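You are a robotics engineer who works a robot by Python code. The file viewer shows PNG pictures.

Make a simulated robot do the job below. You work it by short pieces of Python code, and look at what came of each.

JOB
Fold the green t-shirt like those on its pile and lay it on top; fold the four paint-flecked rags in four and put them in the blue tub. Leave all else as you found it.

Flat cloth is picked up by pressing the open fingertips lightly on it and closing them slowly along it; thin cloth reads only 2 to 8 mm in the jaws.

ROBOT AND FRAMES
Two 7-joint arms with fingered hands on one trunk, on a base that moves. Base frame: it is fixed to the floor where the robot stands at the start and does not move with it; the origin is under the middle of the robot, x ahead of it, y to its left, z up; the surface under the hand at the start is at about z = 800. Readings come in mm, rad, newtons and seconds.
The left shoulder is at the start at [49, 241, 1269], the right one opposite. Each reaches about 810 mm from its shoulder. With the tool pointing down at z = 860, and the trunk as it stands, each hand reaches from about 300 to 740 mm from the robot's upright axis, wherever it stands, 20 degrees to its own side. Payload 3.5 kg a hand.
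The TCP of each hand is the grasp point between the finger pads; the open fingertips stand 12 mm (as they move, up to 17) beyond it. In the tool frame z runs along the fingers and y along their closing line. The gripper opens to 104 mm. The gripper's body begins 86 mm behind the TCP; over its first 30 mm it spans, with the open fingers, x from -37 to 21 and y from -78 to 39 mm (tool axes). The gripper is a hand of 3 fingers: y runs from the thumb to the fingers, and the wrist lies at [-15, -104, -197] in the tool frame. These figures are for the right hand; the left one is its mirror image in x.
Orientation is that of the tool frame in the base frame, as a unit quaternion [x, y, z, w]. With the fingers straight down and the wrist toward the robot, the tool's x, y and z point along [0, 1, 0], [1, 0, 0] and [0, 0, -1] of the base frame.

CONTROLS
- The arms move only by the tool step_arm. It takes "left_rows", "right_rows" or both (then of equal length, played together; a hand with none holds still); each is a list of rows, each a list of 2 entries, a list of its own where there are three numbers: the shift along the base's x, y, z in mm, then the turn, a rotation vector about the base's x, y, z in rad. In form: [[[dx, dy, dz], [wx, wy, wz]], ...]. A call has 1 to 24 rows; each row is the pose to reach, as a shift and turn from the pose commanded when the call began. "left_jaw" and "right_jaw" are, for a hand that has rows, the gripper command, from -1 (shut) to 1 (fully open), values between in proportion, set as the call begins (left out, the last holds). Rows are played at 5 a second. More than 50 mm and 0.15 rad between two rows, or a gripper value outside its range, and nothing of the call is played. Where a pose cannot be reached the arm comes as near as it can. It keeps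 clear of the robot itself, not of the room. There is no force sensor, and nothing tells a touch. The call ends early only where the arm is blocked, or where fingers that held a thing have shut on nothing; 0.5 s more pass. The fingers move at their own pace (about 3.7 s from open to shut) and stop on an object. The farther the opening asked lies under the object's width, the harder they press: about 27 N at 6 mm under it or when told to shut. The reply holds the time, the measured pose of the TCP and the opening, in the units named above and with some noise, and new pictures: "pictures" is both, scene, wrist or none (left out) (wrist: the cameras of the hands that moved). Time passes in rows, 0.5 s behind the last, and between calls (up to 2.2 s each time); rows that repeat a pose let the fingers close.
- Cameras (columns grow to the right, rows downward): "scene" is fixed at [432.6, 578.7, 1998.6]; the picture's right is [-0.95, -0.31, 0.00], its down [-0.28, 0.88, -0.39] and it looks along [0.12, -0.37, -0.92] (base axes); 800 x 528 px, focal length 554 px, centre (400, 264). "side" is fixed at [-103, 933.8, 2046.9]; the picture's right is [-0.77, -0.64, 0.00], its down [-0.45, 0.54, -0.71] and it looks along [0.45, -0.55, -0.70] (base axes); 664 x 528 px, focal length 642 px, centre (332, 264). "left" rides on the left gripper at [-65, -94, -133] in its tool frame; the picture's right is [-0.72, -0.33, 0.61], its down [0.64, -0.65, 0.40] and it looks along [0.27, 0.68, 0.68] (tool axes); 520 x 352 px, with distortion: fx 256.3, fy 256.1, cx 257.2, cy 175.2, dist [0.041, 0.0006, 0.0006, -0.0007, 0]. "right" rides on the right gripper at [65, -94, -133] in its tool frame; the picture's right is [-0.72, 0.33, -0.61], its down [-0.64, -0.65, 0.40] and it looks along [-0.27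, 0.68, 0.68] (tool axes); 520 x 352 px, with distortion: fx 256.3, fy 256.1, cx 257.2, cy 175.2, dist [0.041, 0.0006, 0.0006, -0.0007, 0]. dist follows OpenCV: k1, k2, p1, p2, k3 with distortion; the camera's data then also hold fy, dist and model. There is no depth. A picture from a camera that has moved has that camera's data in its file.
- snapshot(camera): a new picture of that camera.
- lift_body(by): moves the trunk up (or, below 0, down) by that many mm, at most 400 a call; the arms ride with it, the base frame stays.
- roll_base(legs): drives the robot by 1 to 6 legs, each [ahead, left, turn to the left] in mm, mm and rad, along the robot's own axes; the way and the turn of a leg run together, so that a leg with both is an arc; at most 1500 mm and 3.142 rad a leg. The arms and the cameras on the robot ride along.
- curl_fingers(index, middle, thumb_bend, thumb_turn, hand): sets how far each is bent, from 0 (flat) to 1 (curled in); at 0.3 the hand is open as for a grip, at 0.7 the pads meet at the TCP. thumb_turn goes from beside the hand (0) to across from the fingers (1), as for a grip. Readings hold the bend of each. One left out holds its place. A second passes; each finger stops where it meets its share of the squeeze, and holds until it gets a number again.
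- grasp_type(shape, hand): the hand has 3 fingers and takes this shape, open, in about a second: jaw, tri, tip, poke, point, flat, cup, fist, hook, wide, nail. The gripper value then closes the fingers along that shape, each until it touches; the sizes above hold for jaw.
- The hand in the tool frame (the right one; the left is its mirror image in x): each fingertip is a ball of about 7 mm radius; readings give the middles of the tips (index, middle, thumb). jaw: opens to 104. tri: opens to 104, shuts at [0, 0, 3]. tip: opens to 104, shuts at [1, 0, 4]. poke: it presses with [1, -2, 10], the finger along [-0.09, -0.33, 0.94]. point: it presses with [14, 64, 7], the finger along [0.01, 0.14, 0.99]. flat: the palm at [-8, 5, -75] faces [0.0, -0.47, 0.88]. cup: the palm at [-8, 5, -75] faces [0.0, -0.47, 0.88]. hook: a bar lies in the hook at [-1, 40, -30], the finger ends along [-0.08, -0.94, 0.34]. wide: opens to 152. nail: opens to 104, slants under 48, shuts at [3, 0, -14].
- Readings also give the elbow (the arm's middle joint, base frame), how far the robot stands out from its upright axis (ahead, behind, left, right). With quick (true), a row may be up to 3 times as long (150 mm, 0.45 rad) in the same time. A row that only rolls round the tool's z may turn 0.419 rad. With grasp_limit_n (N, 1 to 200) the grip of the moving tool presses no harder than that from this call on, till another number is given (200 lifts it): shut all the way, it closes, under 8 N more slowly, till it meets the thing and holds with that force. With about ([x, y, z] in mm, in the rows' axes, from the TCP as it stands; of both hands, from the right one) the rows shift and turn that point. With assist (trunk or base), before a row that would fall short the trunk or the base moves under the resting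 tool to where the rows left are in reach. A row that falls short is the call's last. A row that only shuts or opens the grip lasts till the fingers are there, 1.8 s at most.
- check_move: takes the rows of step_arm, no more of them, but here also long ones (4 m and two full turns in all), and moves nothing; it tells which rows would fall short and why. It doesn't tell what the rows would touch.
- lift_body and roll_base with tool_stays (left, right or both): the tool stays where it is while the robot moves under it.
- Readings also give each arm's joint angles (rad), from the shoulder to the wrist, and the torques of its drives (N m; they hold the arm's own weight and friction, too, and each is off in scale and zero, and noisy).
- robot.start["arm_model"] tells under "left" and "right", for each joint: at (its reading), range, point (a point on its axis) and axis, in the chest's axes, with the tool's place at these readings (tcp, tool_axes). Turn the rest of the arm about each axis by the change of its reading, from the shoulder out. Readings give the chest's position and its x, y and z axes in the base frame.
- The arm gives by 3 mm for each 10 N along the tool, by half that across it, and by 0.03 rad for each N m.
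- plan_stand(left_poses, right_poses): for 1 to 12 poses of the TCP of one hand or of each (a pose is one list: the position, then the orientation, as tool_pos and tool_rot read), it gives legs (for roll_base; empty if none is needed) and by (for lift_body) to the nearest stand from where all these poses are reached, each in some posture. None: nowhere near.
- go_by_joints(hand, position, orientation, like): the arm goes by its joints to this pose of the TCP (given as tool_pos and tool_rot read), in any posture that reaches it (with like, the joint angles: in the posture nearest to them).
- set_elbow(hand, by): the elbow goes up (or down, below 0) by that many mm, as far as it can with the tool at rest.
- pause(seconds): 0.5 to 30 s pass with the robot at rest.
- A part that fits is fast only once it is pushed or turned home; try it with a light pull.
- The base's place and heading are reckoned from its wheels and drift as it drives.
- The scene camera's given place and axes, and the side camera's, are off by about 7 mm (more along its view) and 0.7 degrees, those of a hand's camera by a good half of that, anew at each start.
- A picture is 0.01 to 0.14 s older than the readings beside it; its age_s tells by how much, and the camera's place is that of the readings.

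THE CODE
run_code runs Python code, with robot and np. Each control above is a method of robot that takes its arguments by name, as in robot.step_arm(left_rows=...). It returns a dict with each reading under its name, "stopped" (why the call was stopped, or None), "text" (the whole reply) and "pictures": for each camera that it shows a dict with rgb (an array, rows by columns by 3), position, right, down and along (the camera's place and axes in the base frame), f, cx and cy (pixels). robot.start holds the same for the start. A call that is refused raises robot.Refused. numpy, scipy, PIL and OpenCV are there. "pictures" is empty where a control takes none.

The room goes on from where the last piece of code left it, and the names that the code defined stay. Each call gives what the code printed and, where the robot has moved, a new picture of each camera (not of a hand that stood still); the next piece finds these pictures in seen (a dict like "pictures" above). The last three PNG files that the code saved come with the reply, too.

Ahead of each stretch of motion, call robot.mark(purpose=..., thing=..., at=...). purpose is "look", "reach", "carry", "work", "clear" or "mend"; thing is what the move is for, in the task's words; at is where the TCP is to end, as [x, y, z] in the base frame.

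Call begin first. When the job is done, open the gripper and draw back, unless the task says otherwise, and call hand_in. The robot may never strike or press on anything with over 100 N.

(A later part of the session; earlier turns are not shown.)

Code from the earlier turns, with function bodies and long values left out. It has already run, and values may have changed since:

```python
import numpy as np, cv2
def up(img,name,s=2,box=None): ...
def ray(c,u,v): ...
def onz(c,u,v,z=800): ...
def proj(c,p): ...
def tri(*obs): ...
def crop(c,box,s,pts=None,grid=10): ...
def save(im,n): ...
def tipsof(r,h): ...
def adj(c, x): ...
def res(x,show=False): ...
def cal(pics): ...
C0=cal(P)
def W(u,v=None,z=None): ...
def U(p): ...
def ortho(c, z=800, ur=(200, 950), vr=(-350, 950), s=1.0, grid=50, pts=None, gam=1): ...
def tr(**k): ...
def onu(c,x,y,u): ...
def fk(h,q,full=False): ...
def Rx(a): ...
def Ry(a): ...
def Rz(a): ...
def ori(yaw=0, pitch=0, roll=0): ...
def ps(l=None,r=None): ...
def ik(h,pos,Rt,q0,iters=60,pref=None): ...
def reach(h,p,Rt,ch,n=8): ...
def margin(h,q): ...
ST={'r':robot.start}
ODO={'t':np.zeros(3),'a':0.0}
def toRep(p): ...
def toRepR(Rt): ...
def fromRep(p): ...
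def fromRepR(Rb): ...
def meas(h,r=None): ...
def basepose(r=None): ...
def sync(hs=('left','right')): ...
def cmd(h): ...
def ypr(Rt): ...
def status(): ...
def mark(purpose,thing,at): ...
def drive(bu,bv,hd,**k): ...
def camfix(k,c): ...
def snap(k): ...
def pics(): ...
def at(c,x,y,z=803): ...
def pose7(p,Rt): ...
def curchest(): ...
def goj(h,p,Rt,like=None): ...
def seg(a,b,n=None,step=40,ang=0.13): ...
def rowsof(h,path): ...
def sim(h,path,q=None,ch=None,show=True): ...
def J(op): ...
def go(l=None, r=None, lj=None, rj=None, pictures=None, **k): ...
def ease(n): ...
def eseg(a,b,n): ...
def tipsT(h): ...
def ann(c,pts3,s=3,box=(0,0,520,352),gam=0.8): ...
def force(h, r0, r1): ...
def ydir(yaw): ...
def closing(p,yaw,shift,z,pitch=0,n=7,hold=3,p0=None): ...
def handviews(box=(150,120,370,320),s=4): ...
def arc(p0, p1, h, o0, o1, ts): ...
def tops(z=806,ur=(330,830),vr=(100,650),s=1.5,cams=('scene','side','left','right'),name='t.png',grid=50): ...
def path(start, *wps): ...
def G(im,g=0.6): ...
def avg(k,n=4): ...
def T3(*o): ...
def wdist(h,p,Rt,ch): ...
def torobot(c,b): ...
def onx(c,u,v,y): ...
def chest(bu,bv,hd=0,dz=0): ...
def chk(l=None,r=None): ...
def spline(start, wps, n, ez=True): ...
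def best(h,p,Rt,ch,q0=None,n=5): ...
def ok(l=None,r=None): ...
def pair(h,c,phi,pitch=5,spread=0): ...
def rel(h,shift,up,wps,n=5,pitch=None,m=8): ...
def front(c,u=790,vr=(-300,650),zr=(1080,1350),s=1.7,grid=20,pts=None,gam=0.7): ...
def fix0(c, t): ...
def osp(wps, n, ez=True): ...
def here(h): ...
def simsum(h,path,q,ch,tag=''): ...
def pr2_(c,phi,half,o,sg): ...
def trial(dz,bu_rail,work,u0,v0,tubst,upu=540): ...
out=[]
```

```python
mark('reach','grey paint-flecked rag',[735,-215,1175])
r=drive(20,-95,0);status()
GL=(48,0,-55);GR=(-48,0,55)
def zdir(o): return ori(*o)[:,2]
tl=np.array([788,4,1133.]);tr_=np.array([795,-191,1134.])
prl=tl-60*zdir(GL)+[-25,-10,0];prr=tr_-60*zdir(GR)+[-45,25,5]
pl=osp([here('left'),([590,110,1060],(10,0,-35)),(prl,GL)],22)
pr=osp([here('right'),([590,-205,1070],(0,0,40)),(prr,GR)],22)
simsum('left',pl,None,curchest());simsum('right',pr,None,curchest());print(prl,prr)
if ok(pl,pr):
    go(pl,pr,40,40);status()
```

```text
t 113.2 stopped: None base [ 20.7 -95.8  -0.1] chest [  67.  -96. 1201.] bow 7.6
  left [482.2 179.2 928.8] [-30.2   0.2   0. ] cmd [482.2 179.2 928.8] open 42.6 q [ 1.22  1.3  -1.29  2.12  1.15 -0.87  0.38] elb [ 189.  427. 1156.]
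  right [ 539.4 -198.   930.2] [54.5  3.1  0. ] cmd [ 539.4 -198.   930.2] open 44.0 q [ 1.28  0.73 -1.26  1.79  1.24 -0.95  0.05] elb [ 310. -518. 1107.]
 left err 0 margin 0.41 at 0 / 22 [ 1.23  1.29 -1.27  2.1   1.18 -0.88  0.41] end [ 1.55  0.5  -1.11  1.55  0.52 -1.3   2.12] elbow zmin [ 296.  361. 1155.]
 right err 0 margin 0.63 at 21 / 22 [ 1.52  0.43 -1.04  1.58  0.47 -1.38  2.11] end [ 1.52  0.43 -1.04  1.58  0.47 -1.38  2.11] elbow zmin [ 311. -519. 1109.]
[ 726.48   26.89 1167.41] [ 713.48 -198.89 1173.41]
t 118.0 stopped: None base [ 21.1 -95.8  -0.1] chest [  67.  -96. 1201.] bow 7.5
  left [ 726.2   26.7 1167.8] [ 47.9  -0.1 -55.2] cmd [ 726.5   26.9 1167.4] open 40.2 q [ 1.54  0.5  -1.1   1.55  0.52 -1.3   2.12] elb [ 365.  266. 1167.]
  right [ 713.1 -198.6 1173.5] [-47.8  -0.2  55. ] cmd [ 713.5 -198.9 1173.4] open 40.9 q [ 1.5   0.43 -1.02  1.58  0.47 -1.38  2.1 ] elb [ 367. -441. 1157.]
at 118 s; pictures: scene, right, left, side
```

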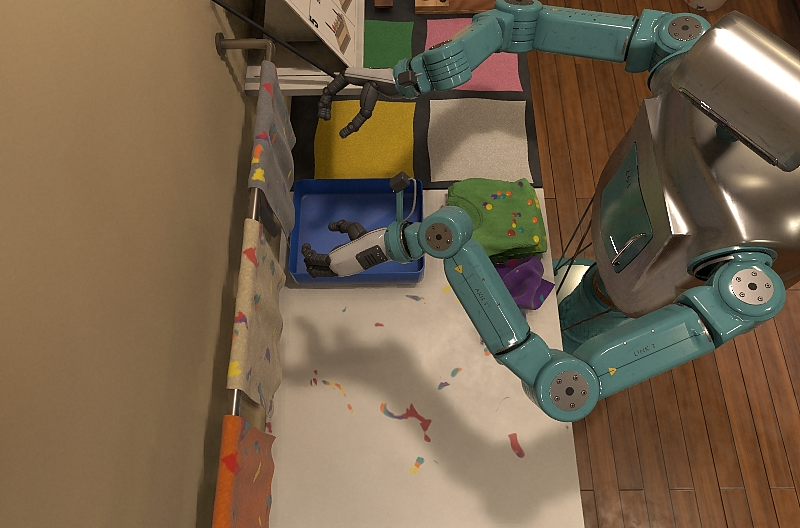

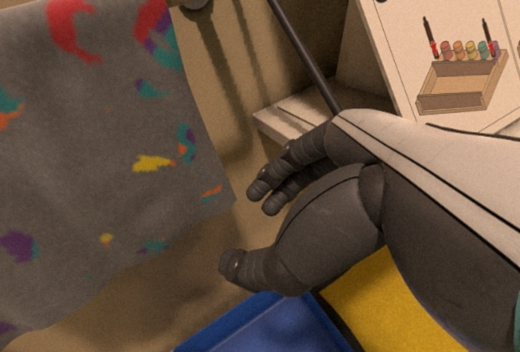

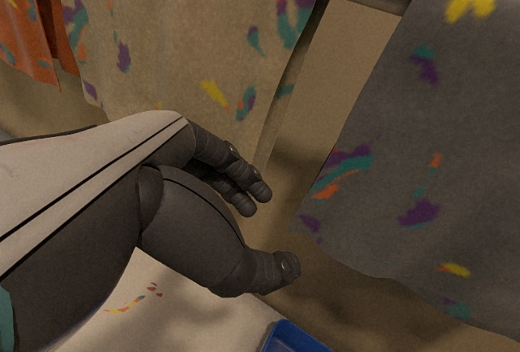

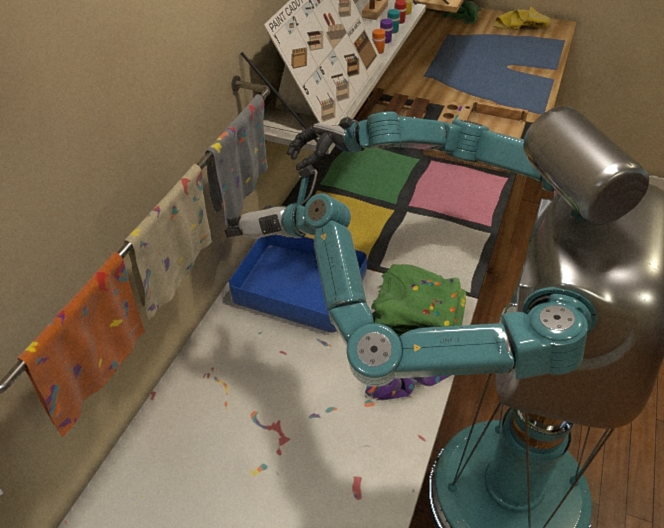

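```python
C={k:avg(k,3) for k in ('scene','side','left','right')}
TT=np.vstack([tipsT('left'),tipsT('right')]);TW=np.array([W(p) for p in TT])
save(np.hstack([G(crop(C['scene'],(260,60,400,290),6,proj(C['scene'],TW)),0.6),G(crop(C['side'],(200,80,340,310),6,proj(C['side'],TW)),0.6)]),'a.png')
save(np.hstack([G(crop(C['left'],(220,120,420,320),4,grid=10),0.45),G(crop(C['right'],(120,80,320,280),4,grid=10),0.6)]),'b.png')
```

```text
at 118 s; pictures: a.png, b.png
```

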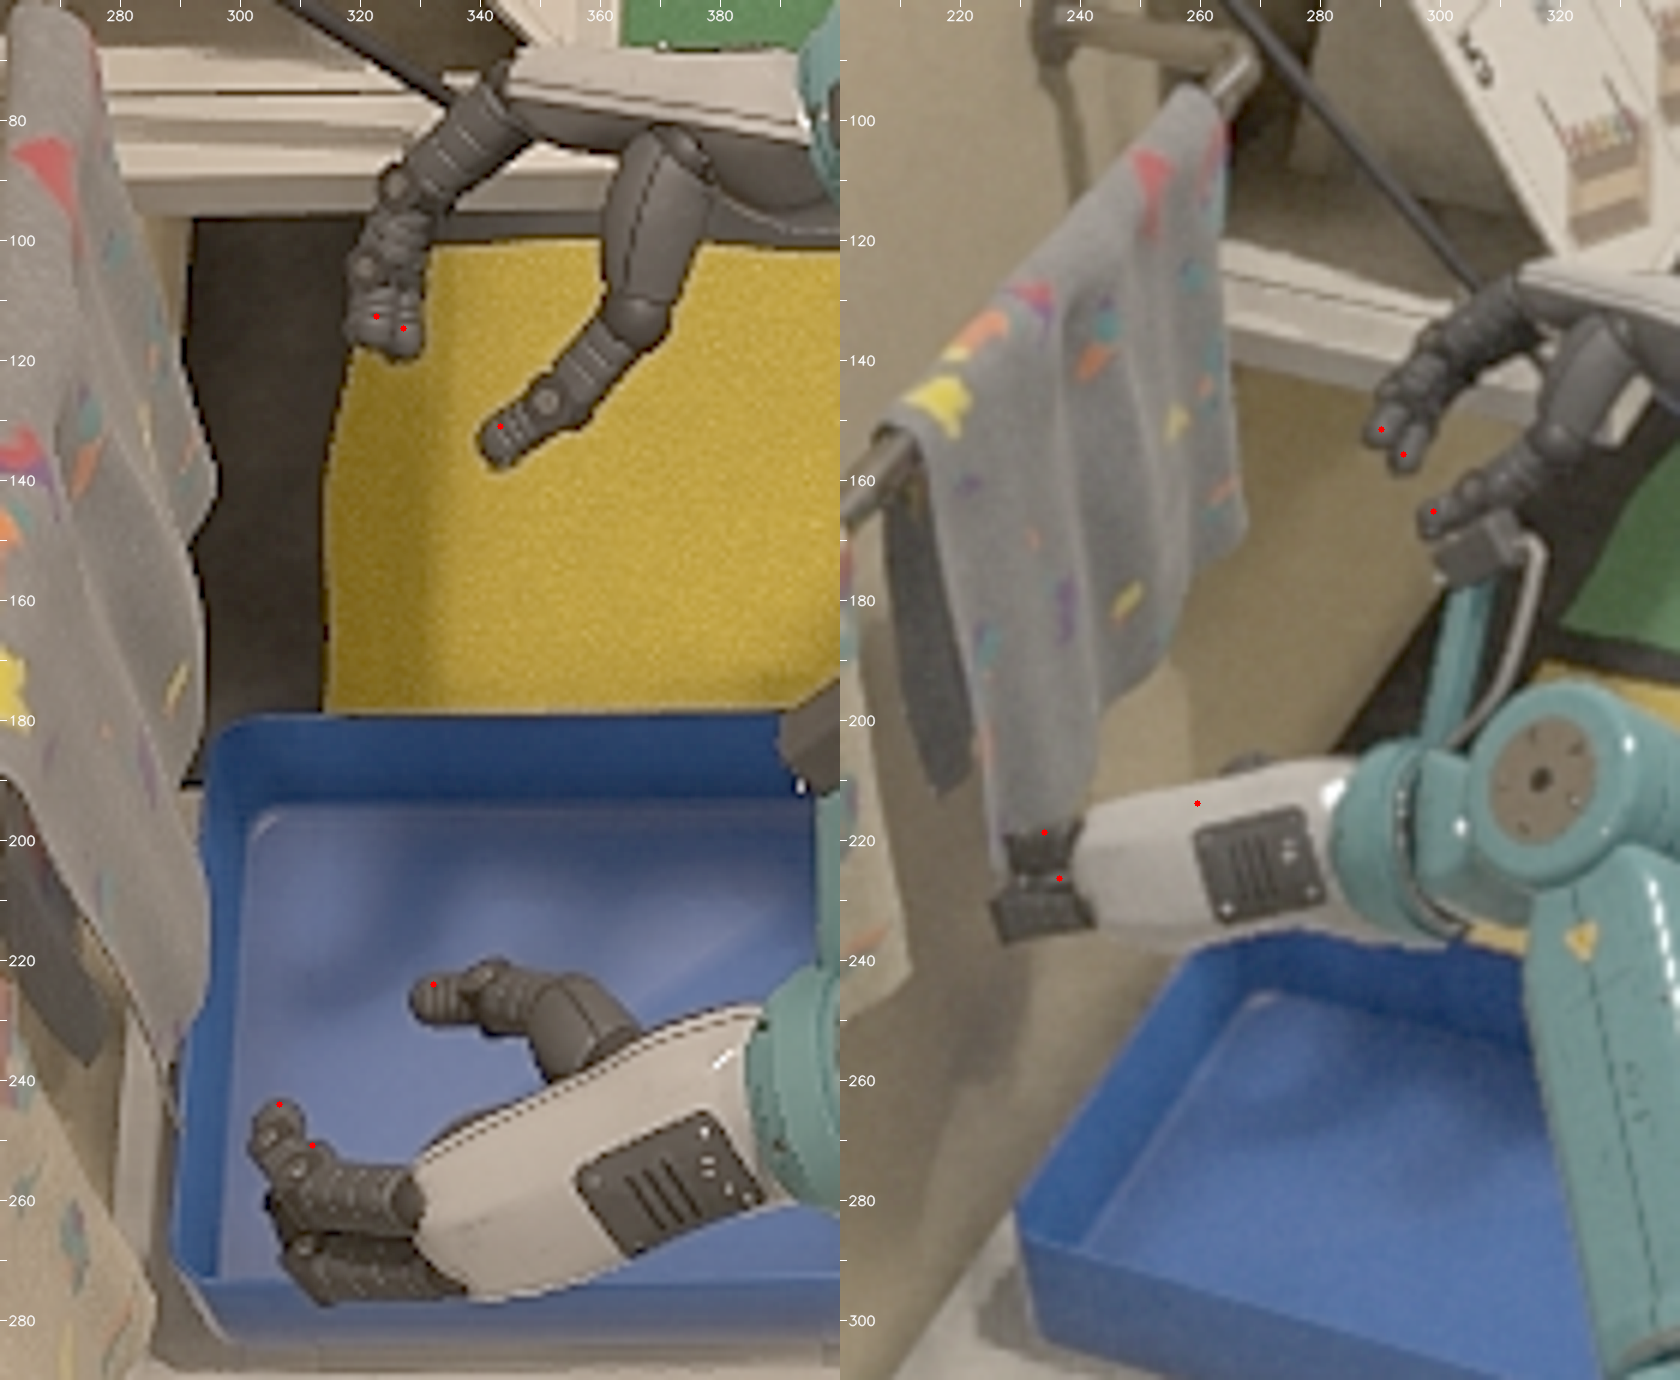

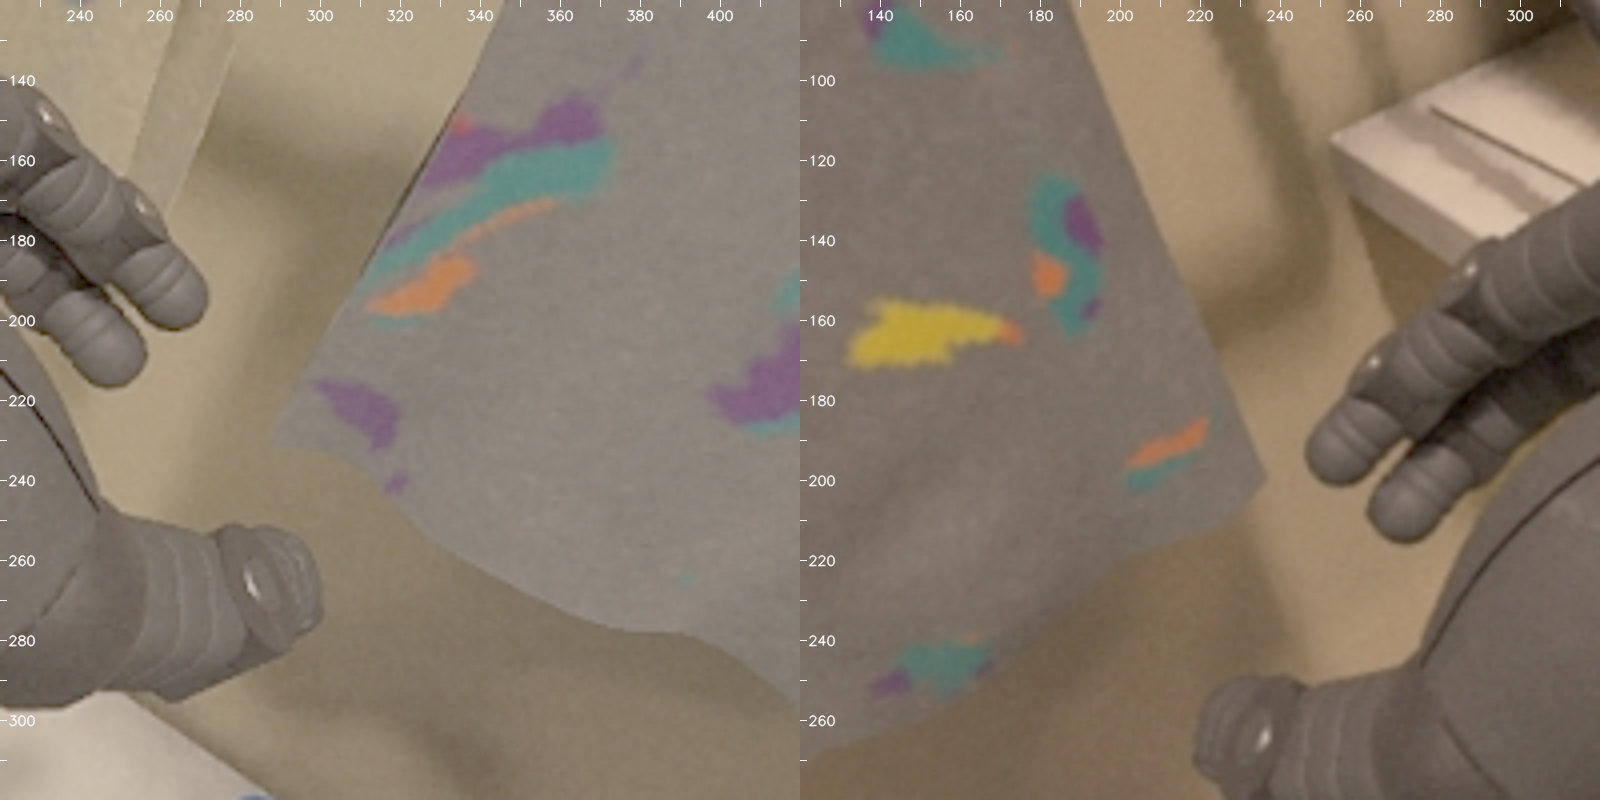

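```python
ODO['t']=np.array([-3.,-4,0])
C={k:snap(k) for k in ('scene','side','left','right')}
print(T3((C['left'],287.5,230.5),(C['scene'],290,248.5)),T3((C['left'],287.5,230.5),(C['scene'],290,248.5),(C0['right'],437/3,225/3)))
print(T3((C['right'],236.5,199.5),(C['scene'],296,139),(C['side'],267.5,167)),T3((C['right'],236.5,199.5),(C0['left'],1062/3,45/3)))
print('purple dot',T3((C['left'],310,222),(C0['right'],461/3,215/3)),'orange dash',T3((C['right'],212,191),(C0['left'],1040/3,32/3),(C['side'],263,161.5)))
print('shelf',T3((C['right'],253,114),(C['scene'],246,83)))
status()
```

```text
(array([ 790. ,   21.4, 1108.6]), [1.3, 1.3]) (array([ 790.8,   19.7, 1107.8]), [1.1, 2.6, 2.9])
(array([ 793.7, -202.7, 1122.7]), [4.0, 5.6, 1.8]) (array([ 795.9, -206.2, 1122.5]), [1.1, 1.1])
purple dot (array([ 799.6,    6.2, 1123.1]), [1.7, 1.7]) orange dash (array([ 793.3, -188.3, 1150.3]), [1.4, 3.1, 2.0])
shelf (array([ 883.8, -285.5, 1164.3]), [5.1, 5.1])
t 118.0 stopped: None base [ 22.1 -91.8  -0.1] chest [  68.  -92. 1201.] bow 7.5
  left [ 727.2   30.7 1167.8] [ 47.9  -0.1 -55.2] cmd [ 727.5   30.9 1167.4] open 40.2 q [ 1.54  0.5  -1.1   1.55  0.52 -1.3   2.12] elb [ 366.  270. 1167.]
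  right [ 714.1 -194.6 1173.5] [-47.8  -0.2  55. ] cmd [ 714.5 -194.9 1173.4] open 40.9 q [ 1.5   0.43 -1.02  1.58  0.47 -1.38  2.1 ] elb [ 368. -437. 1157.]
at 118 s; pictures: none, as the robot has not moved
```

```python
tl=np.array([796,9,1126.]);tr_=np.array([796,-194,1137.])
pl=osp([here('left'),(tl-35*zdir(GL)+[-5,0,0],GL),(tl,GL)],8)
pr=osp([here('right'),(tr_-30*zdir(GR)+[-12,2,0],GR),(tr_,GR)],8)
mark('reach','grey paint-flecked rag',tr_)
if ok(pl,pr):
    go(pl,pr);status()
    C={k:avg(k,2) for k in ('left','right')}
    save(np.hstack([G(crop(C['left'],(180,120,400,340),4,grid=10),0.45),G(crop(C['right'],(120,120,340,340),4,grid=10),0.6)]),'b.png')
```

```text
t 120.8 stopped: None base [ 22.1 -91.8  -0.1] chest [  68.  -92. 1202.] bow 7.5
  left [ 796.7    9.2 1127.1] [ 47.9  -0.1 -55.1] cmd [ 796.    9. 1126.] open 40.2 q [ 1.53  0.29 -1.12  1.12  0.46 -1.05  2.04] elb [ 384.  210. 1160.]
  right [ 795.6 -194.  1137.1] [-47.7  -0.1  55. ] cmd [ 796. -194. 1137.] open 40.9 q [ 1.52  0.27 -1.05  1.11  0.44 -1.07  1.98] elb [ 382. -389. 1159.]
at 121 s; pictures: scene, right, left, side, b.png
```

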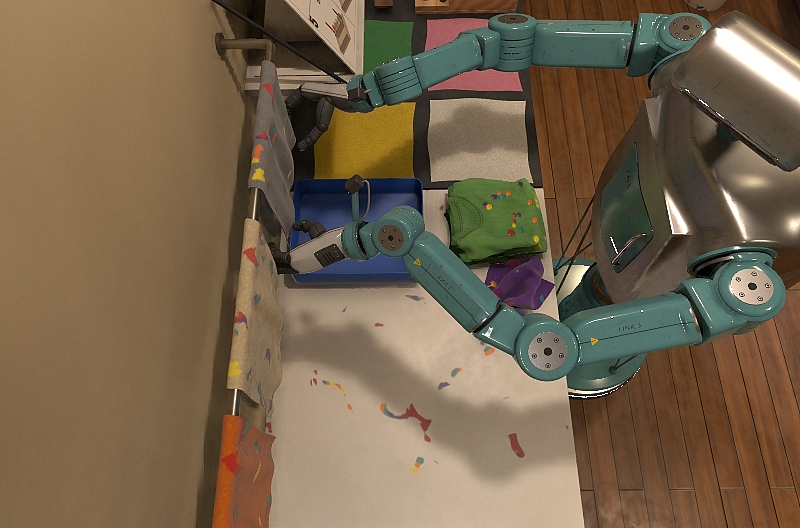

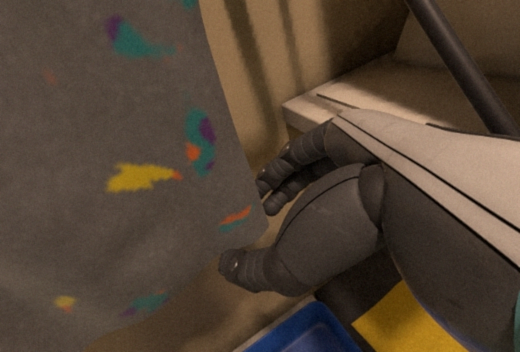

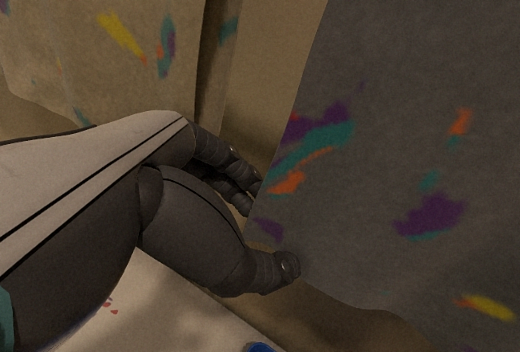

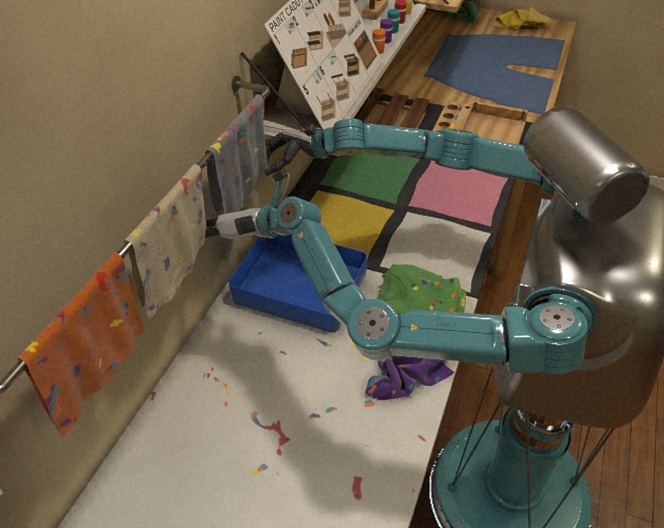

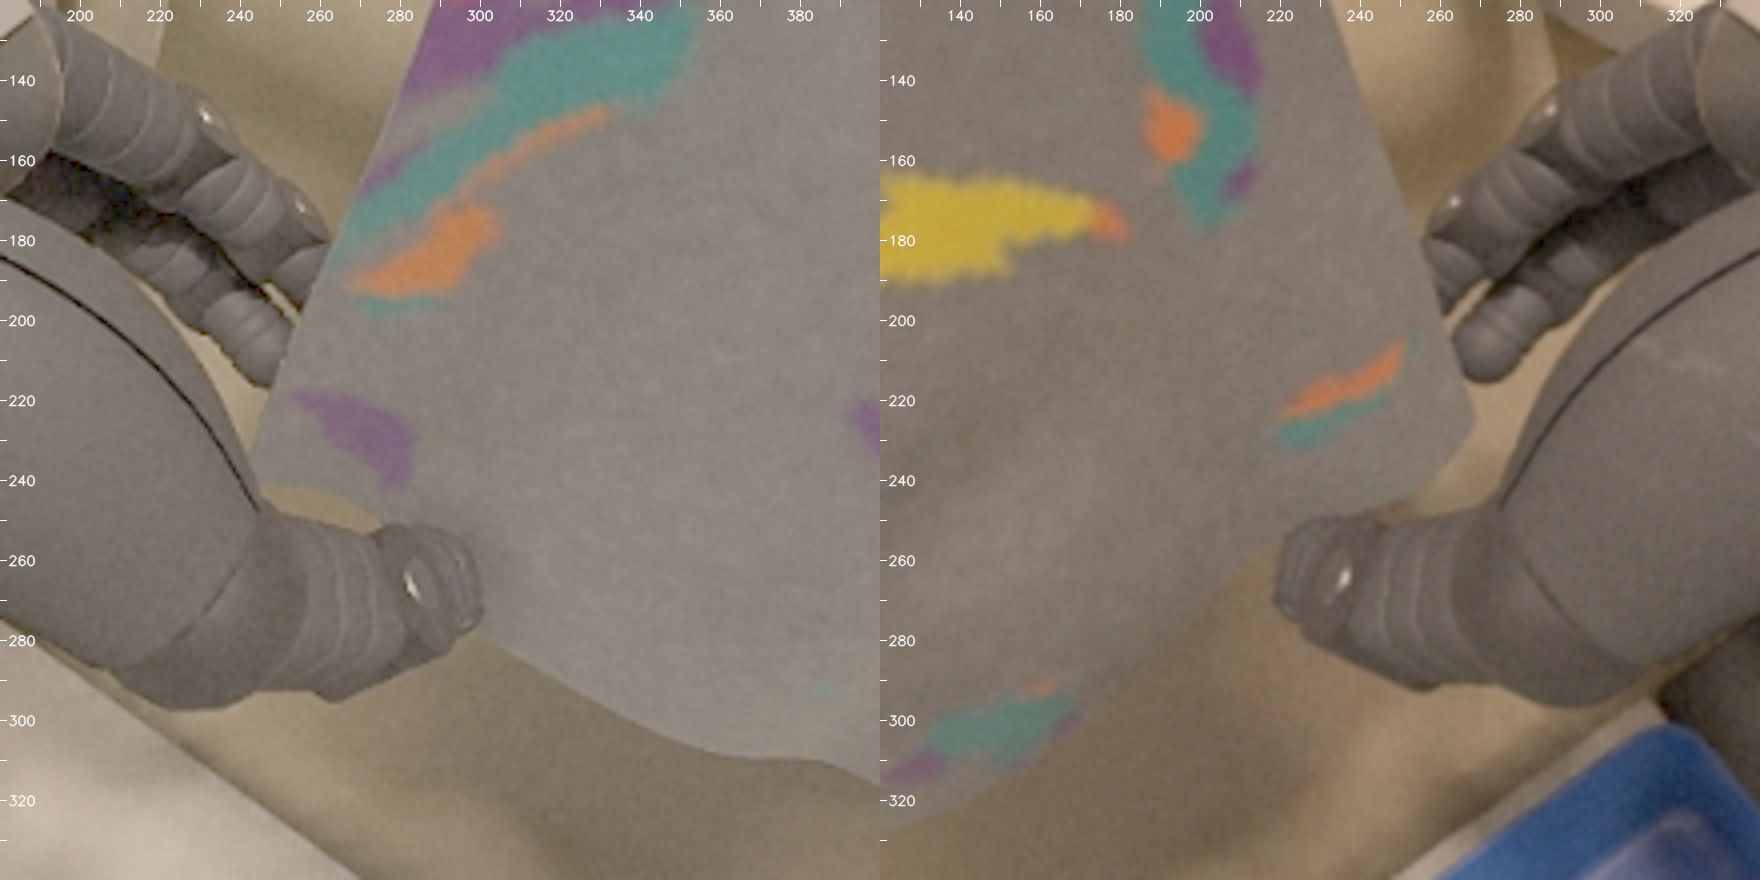

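```python
mark('carry','grey paint-flecked rag',[560,-194,1235])
go([cmd('left')]*8,[cmd('right')]*8,0,0)
pl=osp([here('left'),([755,9,1150],(46,0,-55))],3,False);pr=osp([here('right'),([755,-192,1157],(-46,0,55))],3,False)
go(pl,pr);status()
C={k:avg(k,2) for k in ('left','right')}
save(np.hstack([G(crop(C['left'],(180,120,400,340),4,grid=10),0.45),G(crop(C['right'],(120,120,340,340),4,grid=10),0.6)]),'b.png')
```

```text
t 126.1 stopped: None base [ 22.1 -91.8  -0.1] chest [  69.  -92. 1201.] bow 7.6
  left [ 755.3    9.4 1150.2] [ 46.4   0.1 -55.2] cmd [ 755.    9. 1150.] open 0.0 q [ 1.54  0.41 -1.12  1.39  0.5  -1.19  2.08] elb [ 375.  243. 1163.]
  right [ 754.9 -192.6 1156.9] [-46.    0.1  55.2] cmd [ 755. -192. 1157.] open 0.0 q [ 1.51  0.37 -1.05  1.37  0.48 -1.2   2.02] elb [ 375. -420. 1158.]
at 127 s; pictures: scene, right, left, side, b.png
```

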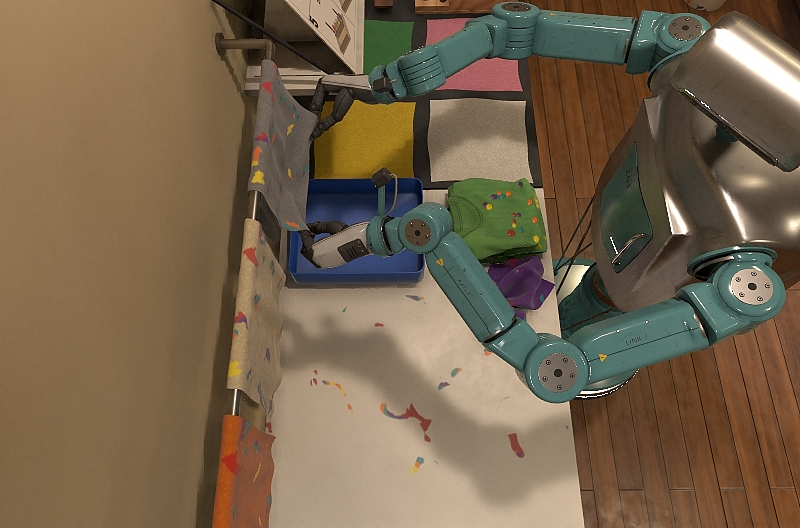

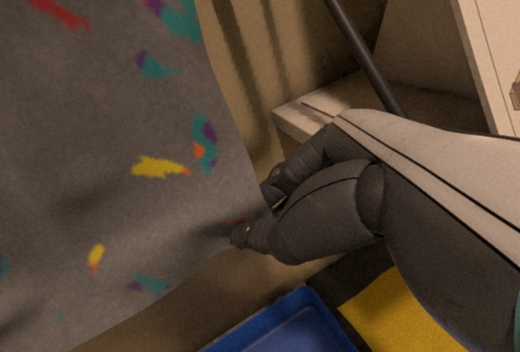

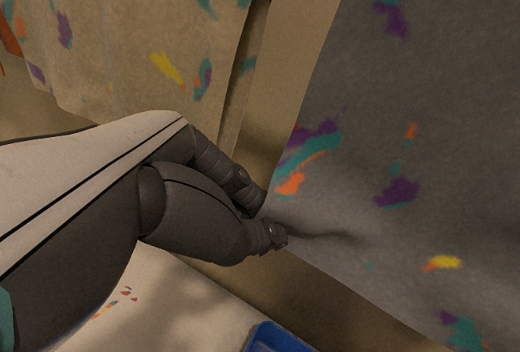

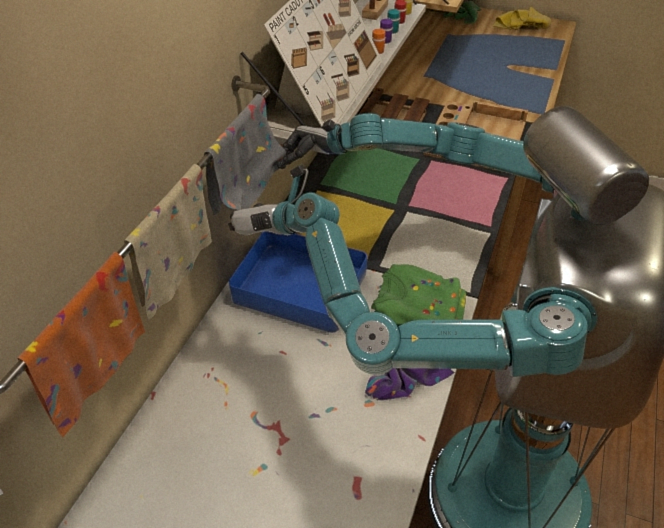

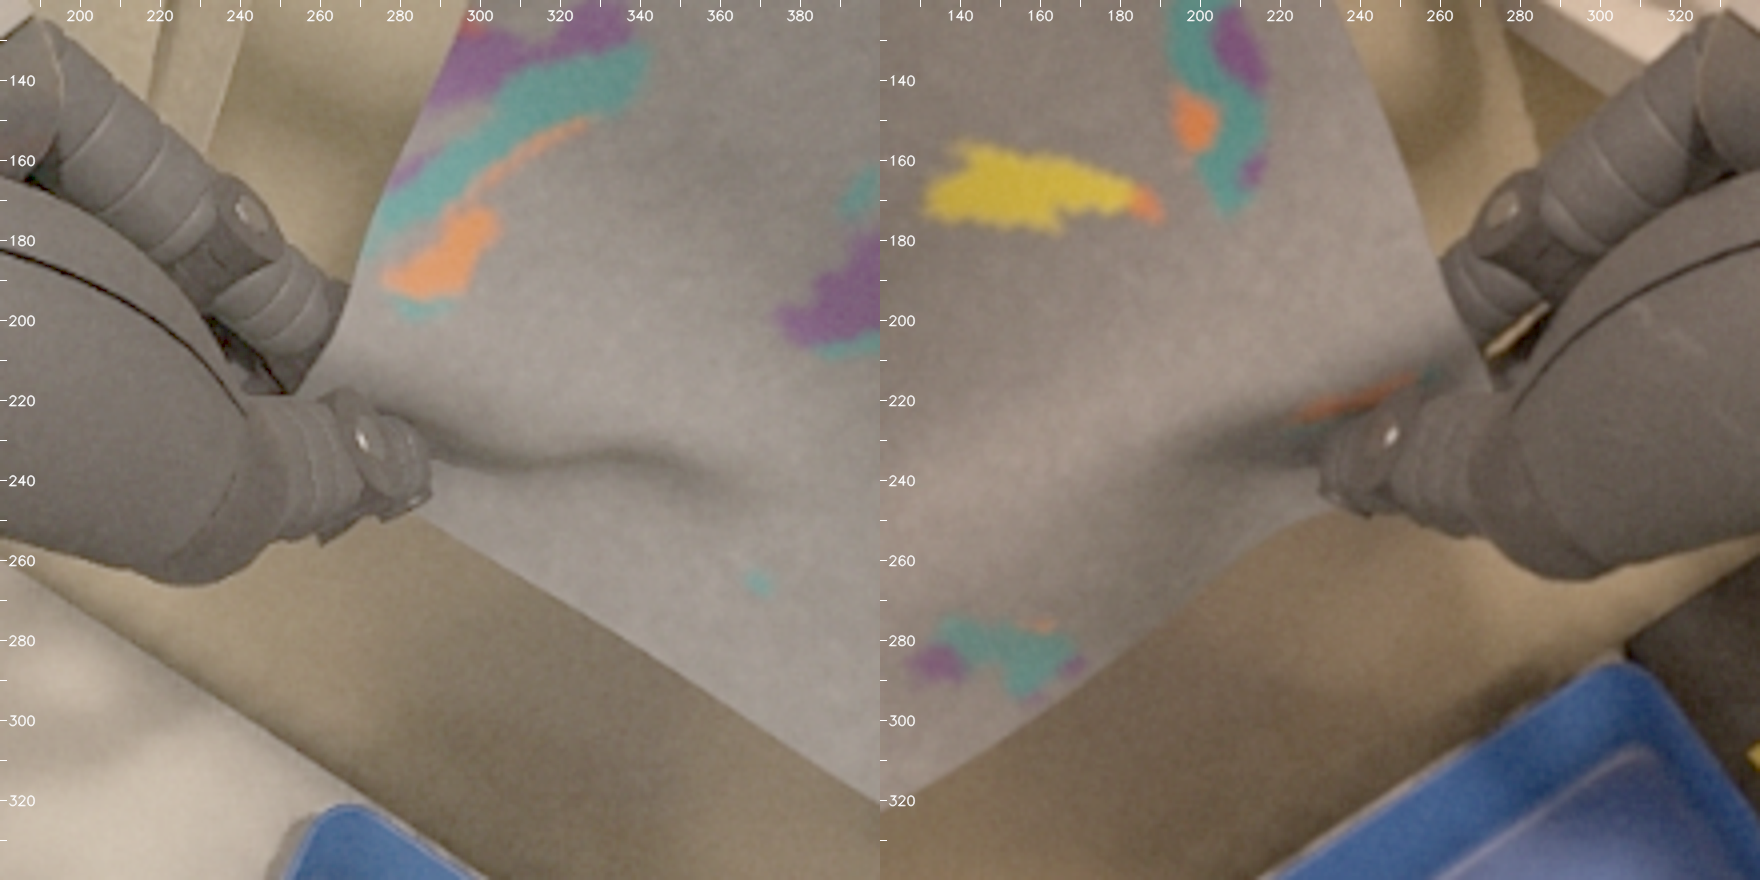

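```python
pl=osp([here('left'),([660,10,1200],(44,0,-55)),([545,11,1240],(40,-8,-52))],10)
pr=osp([here('right'),([660,-192,1203],(-44,0,55)),([545,-193,1240],(-40,-8,52))],10)
if ok(pl,pr):
    go(pl,pr)
    r=drive(-70,-92,0);status()
```

```text
t 130.8 stopped: None base [-66.5 -92.2  -0. ] chest [ -23.  -91. 1201.] bow 7.6
  left [ 454.4   11.6 1240.7] [ 40.2  -7.8 -51.9] cmd [ 454.4   11.6 1240.7] open 0.0 q [ 1.66  0.63 -0.88  2.12  0.94 -1.77  2.26] elb [ 254.  309. 1204.]
  right [ 454.4 -192.6 1239.6] [-40.   -7.9  51.9] cmd [ 454.4 -192.6 1239.6] open 0.0 q [ 1.62  0.6  -0.85  2.11  0.92 -1.79  2.23] elb [ 256. -485. 1197.]
at 131 s; pictures: scene, right, left, side
```

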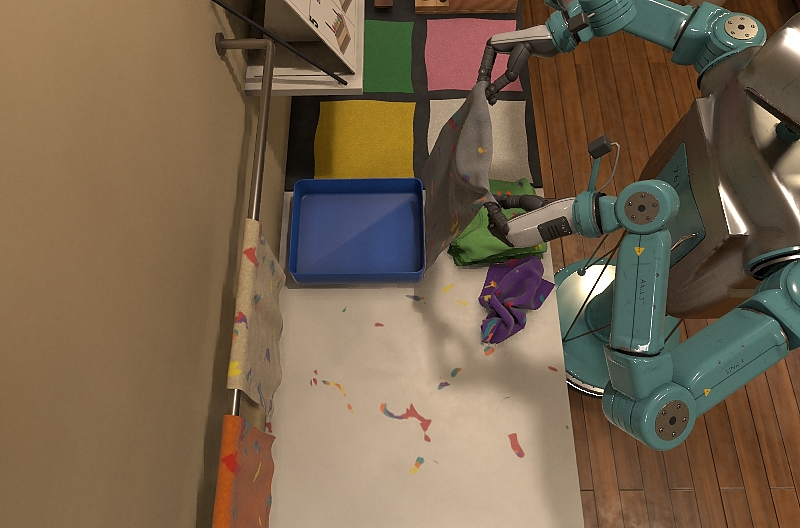

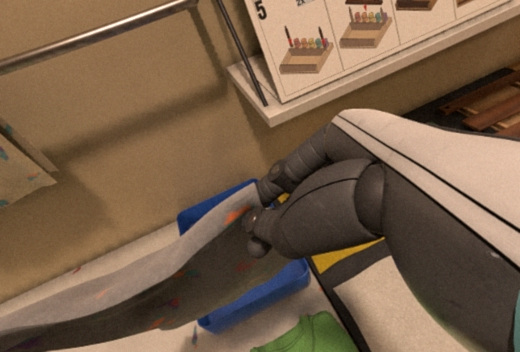

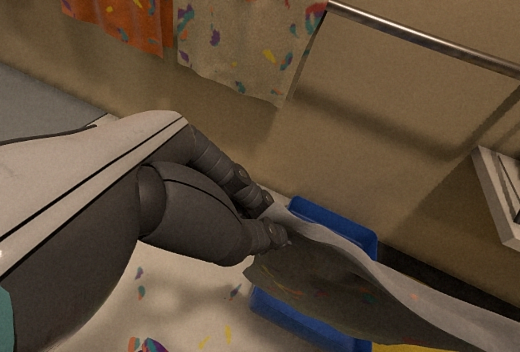

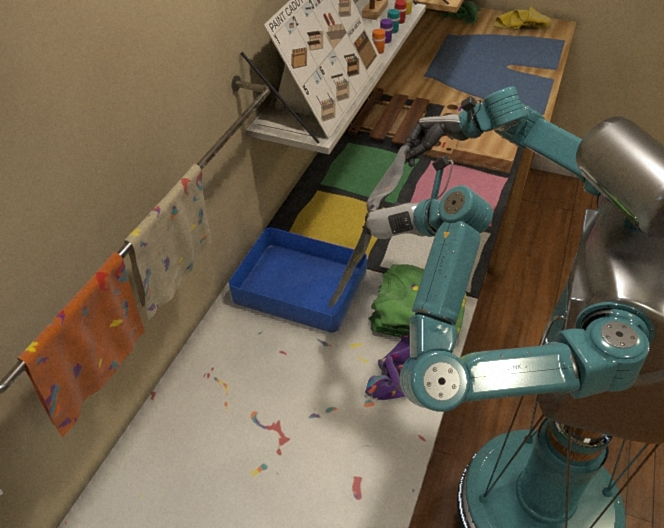

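```python
mark('carry','grey paint-flecked rag',[470,150,1150])
r=drive(20,295,0);status()
C={k:snap(k) for k in ('scene','side','left','right')}
TT=np.vstack([tipsT('left'),tipsT('right')]);TW=np.array([W(p) for p in TT])
save(np.hstack([G(crop(C['scene'],(340,260,520,528),5,proj(C['scene'],TW)),0.6),G(crop(C['side'],(180,260,360,528),5,proj(C['side'],TW)),0.6)]),'a.png')
```

```text
t 133.8 stopped: None base [ 21.6 295.5  -0.4] chest [  68.  294. 1201.] bow 7.6
  left [ 545.4  393.3 1240.8] [ 39.9  -7.9 -52. ] cmd [ 545.4  393.3 1240.8] open 0.0 q [ 1.65  0.63 -0.88  2.12  0.94 -1.77  2.26] elb [ 348.  691. 1204.]
  right [ 544.1  189.2 1240. ] [-40.3  -7.7  51.9] cmd [ 544.1  189.2 1240. ] open 0.0 q [ 1.62  0.6  -0.85  2.11  0.92 -1.79  2.23] elb [ 345. -103. 1197.]
at 134 s; pictures: scene, right, left, side, a.png
```

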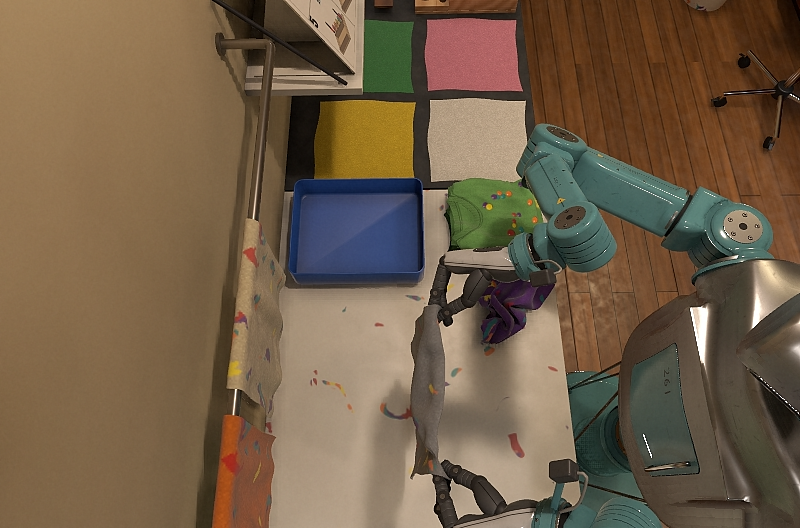

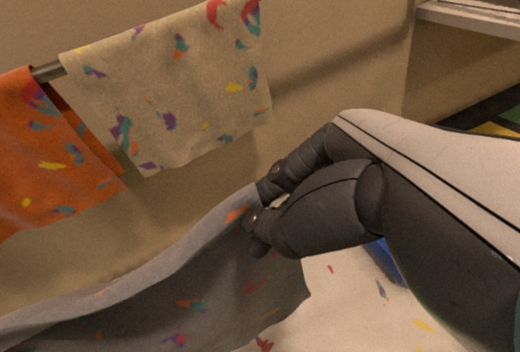

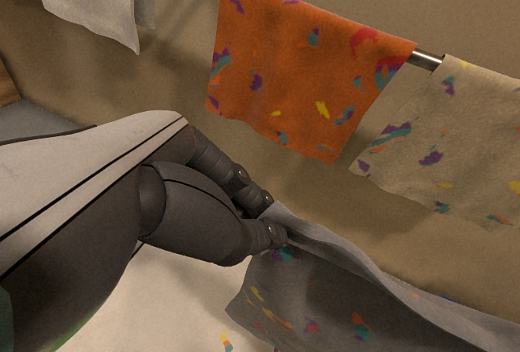

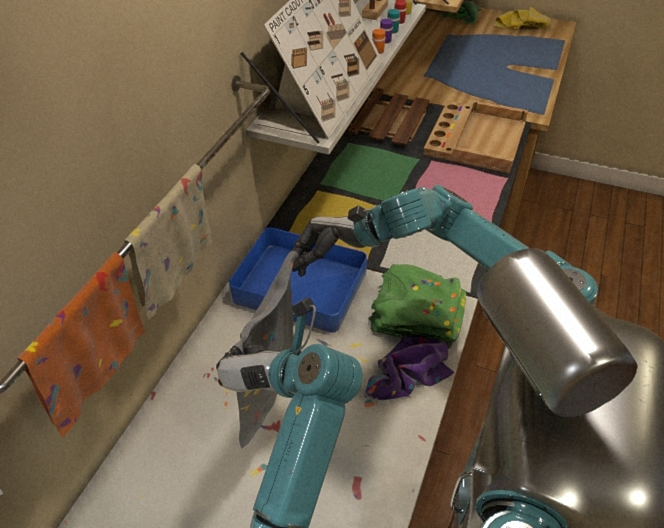

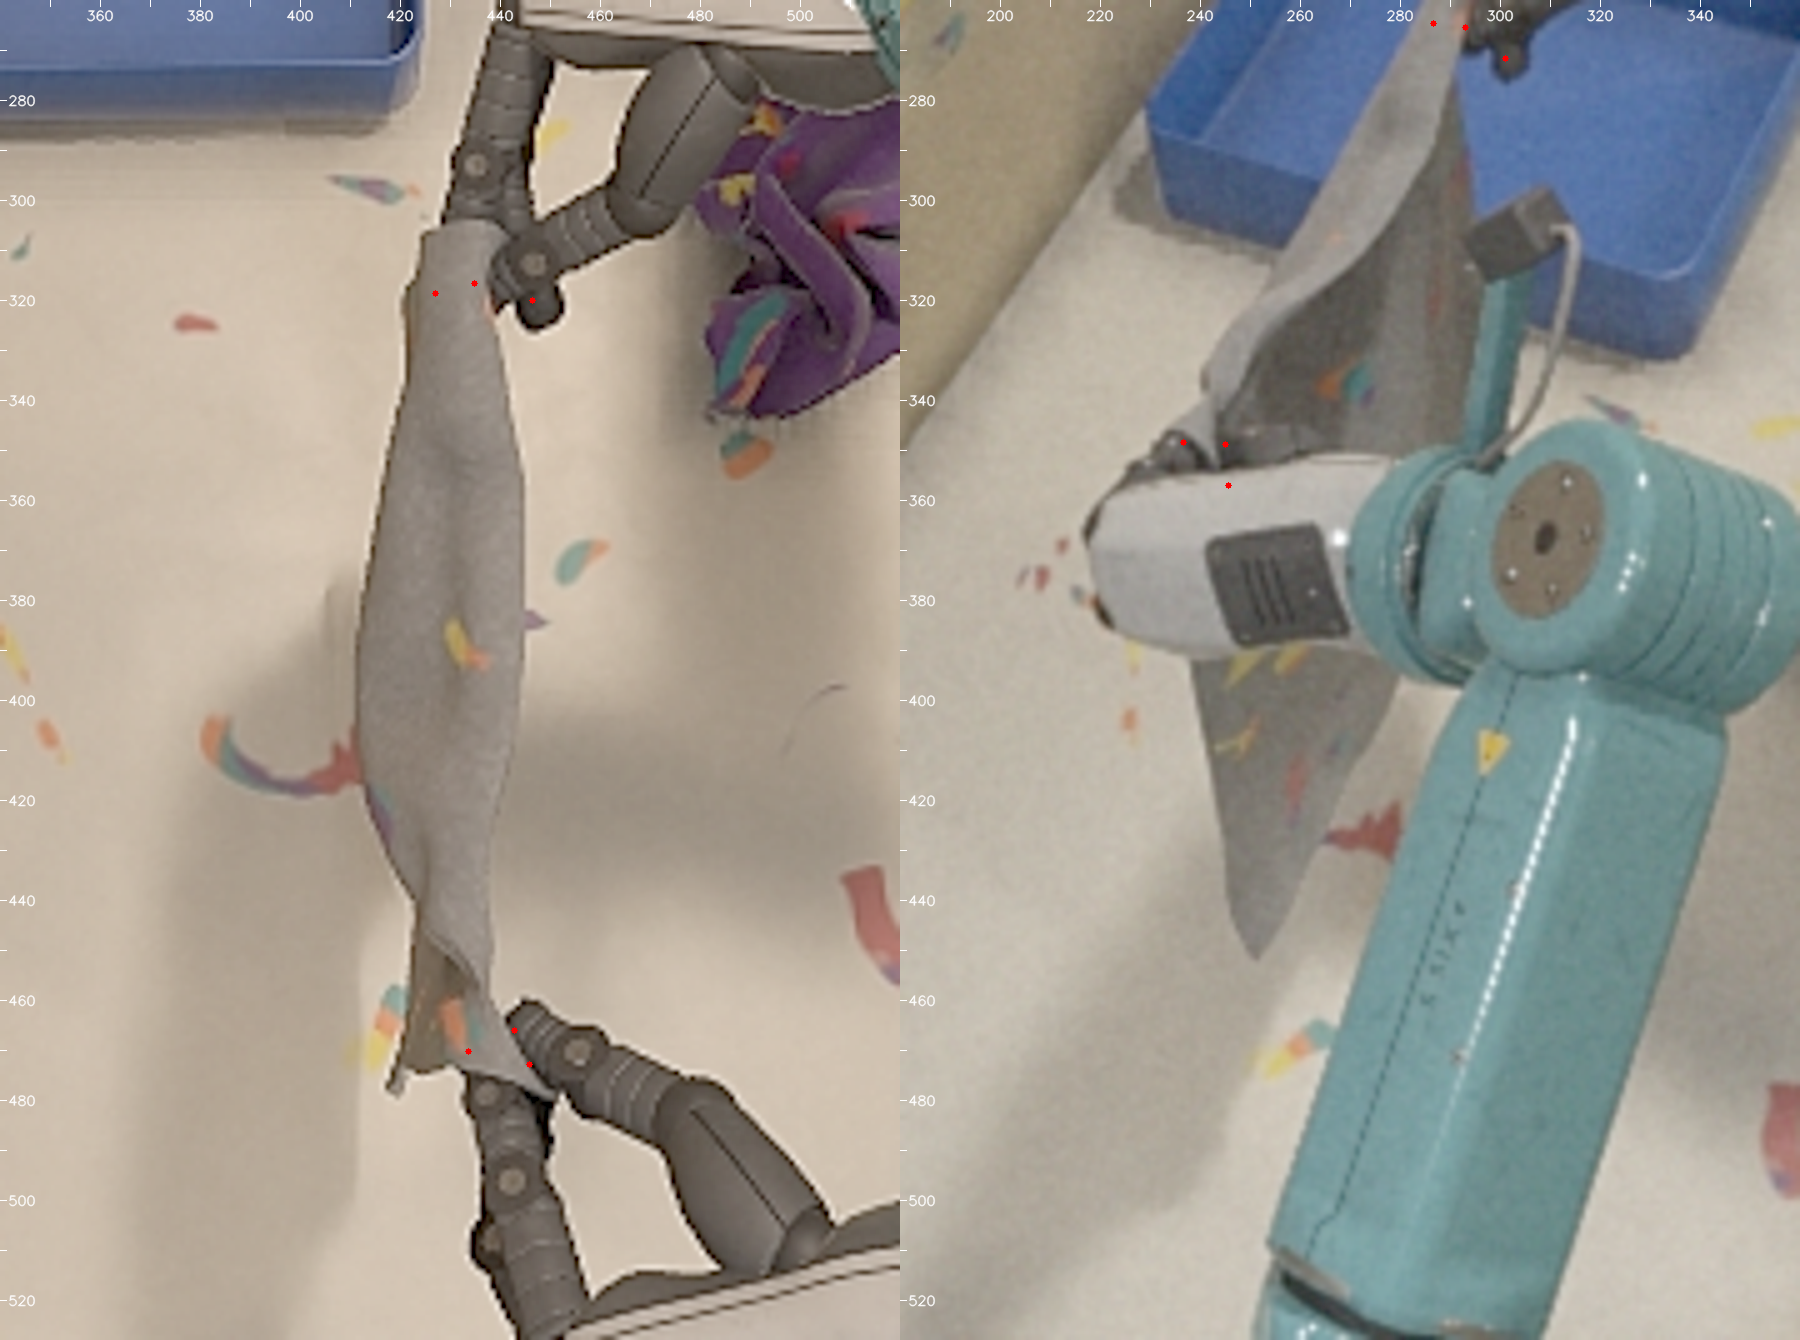

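```python
print(T3((C['side'],251,452),(C['scene'],419,478),(C['left'],225.5,309)))
print(T3((C['right'],311,296),(C['scene'],421,330)))
print(ST['r']['right_fingertips'],ST['r']['left_fingertips'],tipsT('left'),tipsT('right'))
def layw(u0,v0,half,Lh):
    zt=800+Lh
    return [([u0-12,v0,zt+22],(40,-20,42)),([u0+30,v0,zt-28],(40,-20,40)),([u0+105,v0,zt-105],(38,-18,38)),([u0+178,v0,zt-170],(36,-15,35))],half
def both(ws,half,n,phi=0):
    return [osp([here(h)]+[pr2_(c,phi,half,o,sg) for c,o in ws],n) for h,sg in (('left',1),('right',-1))]
ws,half=layw(470,248,102,345)
pl,pr=both(ws,half,22)
simsum('left',pl,None,curchest());simsum('right',pr,None,curchest());print(ok(pl,pr))
```

```text
(array([567.4, 393.6, 931.1]), [11.6, 3.5, 14.6])
(array([ 556.1,  151. , 1018.6]), [7.1, 7.1])
[[8.4, 9.2, 6.2], [-10.7, -10.7, -1.6], [0.9, 3.1, -0.2]] [[-6.1, 4.2, 4.1], [11.2, -4.7, 1.8], [-1.2, -7.9, 3.3]] [[ 553.32  390.86 1242.48]
 [ 537.27  393.69 1231.61]
 [ 541.43  385.67 1240.81]] [[ 557.8   190.76 1241.52]
 [ 530.12  190.74 1234.08]
 [ 546.74  187.47 1240.41]]
 left err 0 margin 0.04 at 6 / 22 [ 1.61  0.52 -0.87  2.28  1.17 -1.97  2.55] end [ 1.33  0.45 -1.2   1.56  0.75 -1.31  1.96] elbow zmin [ 360.  637. 1106.]
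 right err 0 margin 0.1 at 4 / 22 [ 1.55  0.73 -0.71  2.29  1.21 -1.9   2.33] end [ 1.21  0.61 -1.01  1.61  0.79 -1.29  1.74] elbow zmin [ 321. -102. 1088.]
True
at 136 s; pictures: scene, side
```

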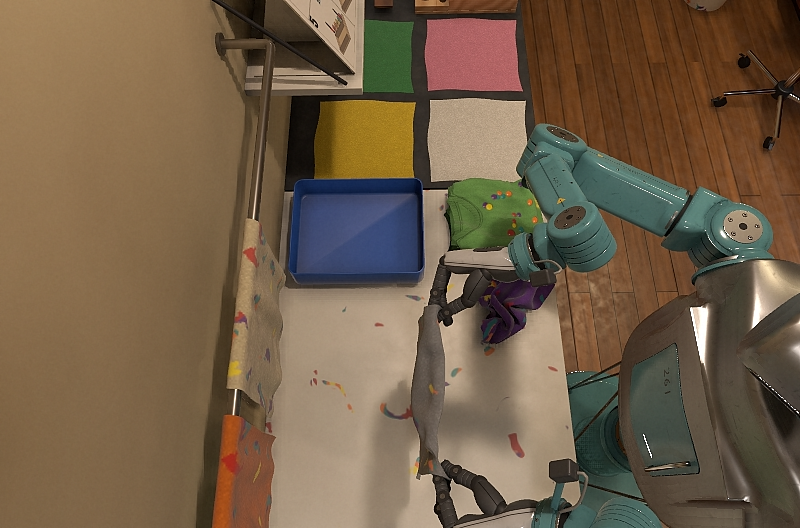

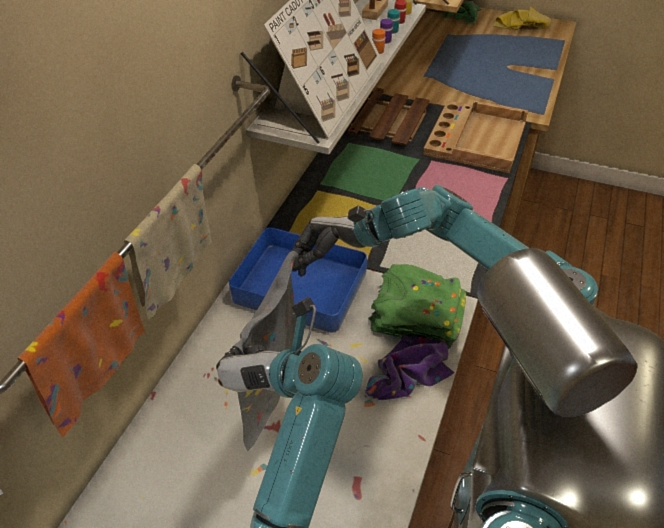

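```python
C={k:snap(k) for k in ('scene','side','left','right')}
save(np.hstack([G(crop(C['side'],(220,380,300,470),6),0.6)[:540],G(crop(C['left'],(190,230,325,352),4.5),0.6)[:540],G(crop(C['right'],(220,230,340,352),4.5),0.6)[:540]]),'a.png')
```

```text
at 136 s; pictures: a.png
```

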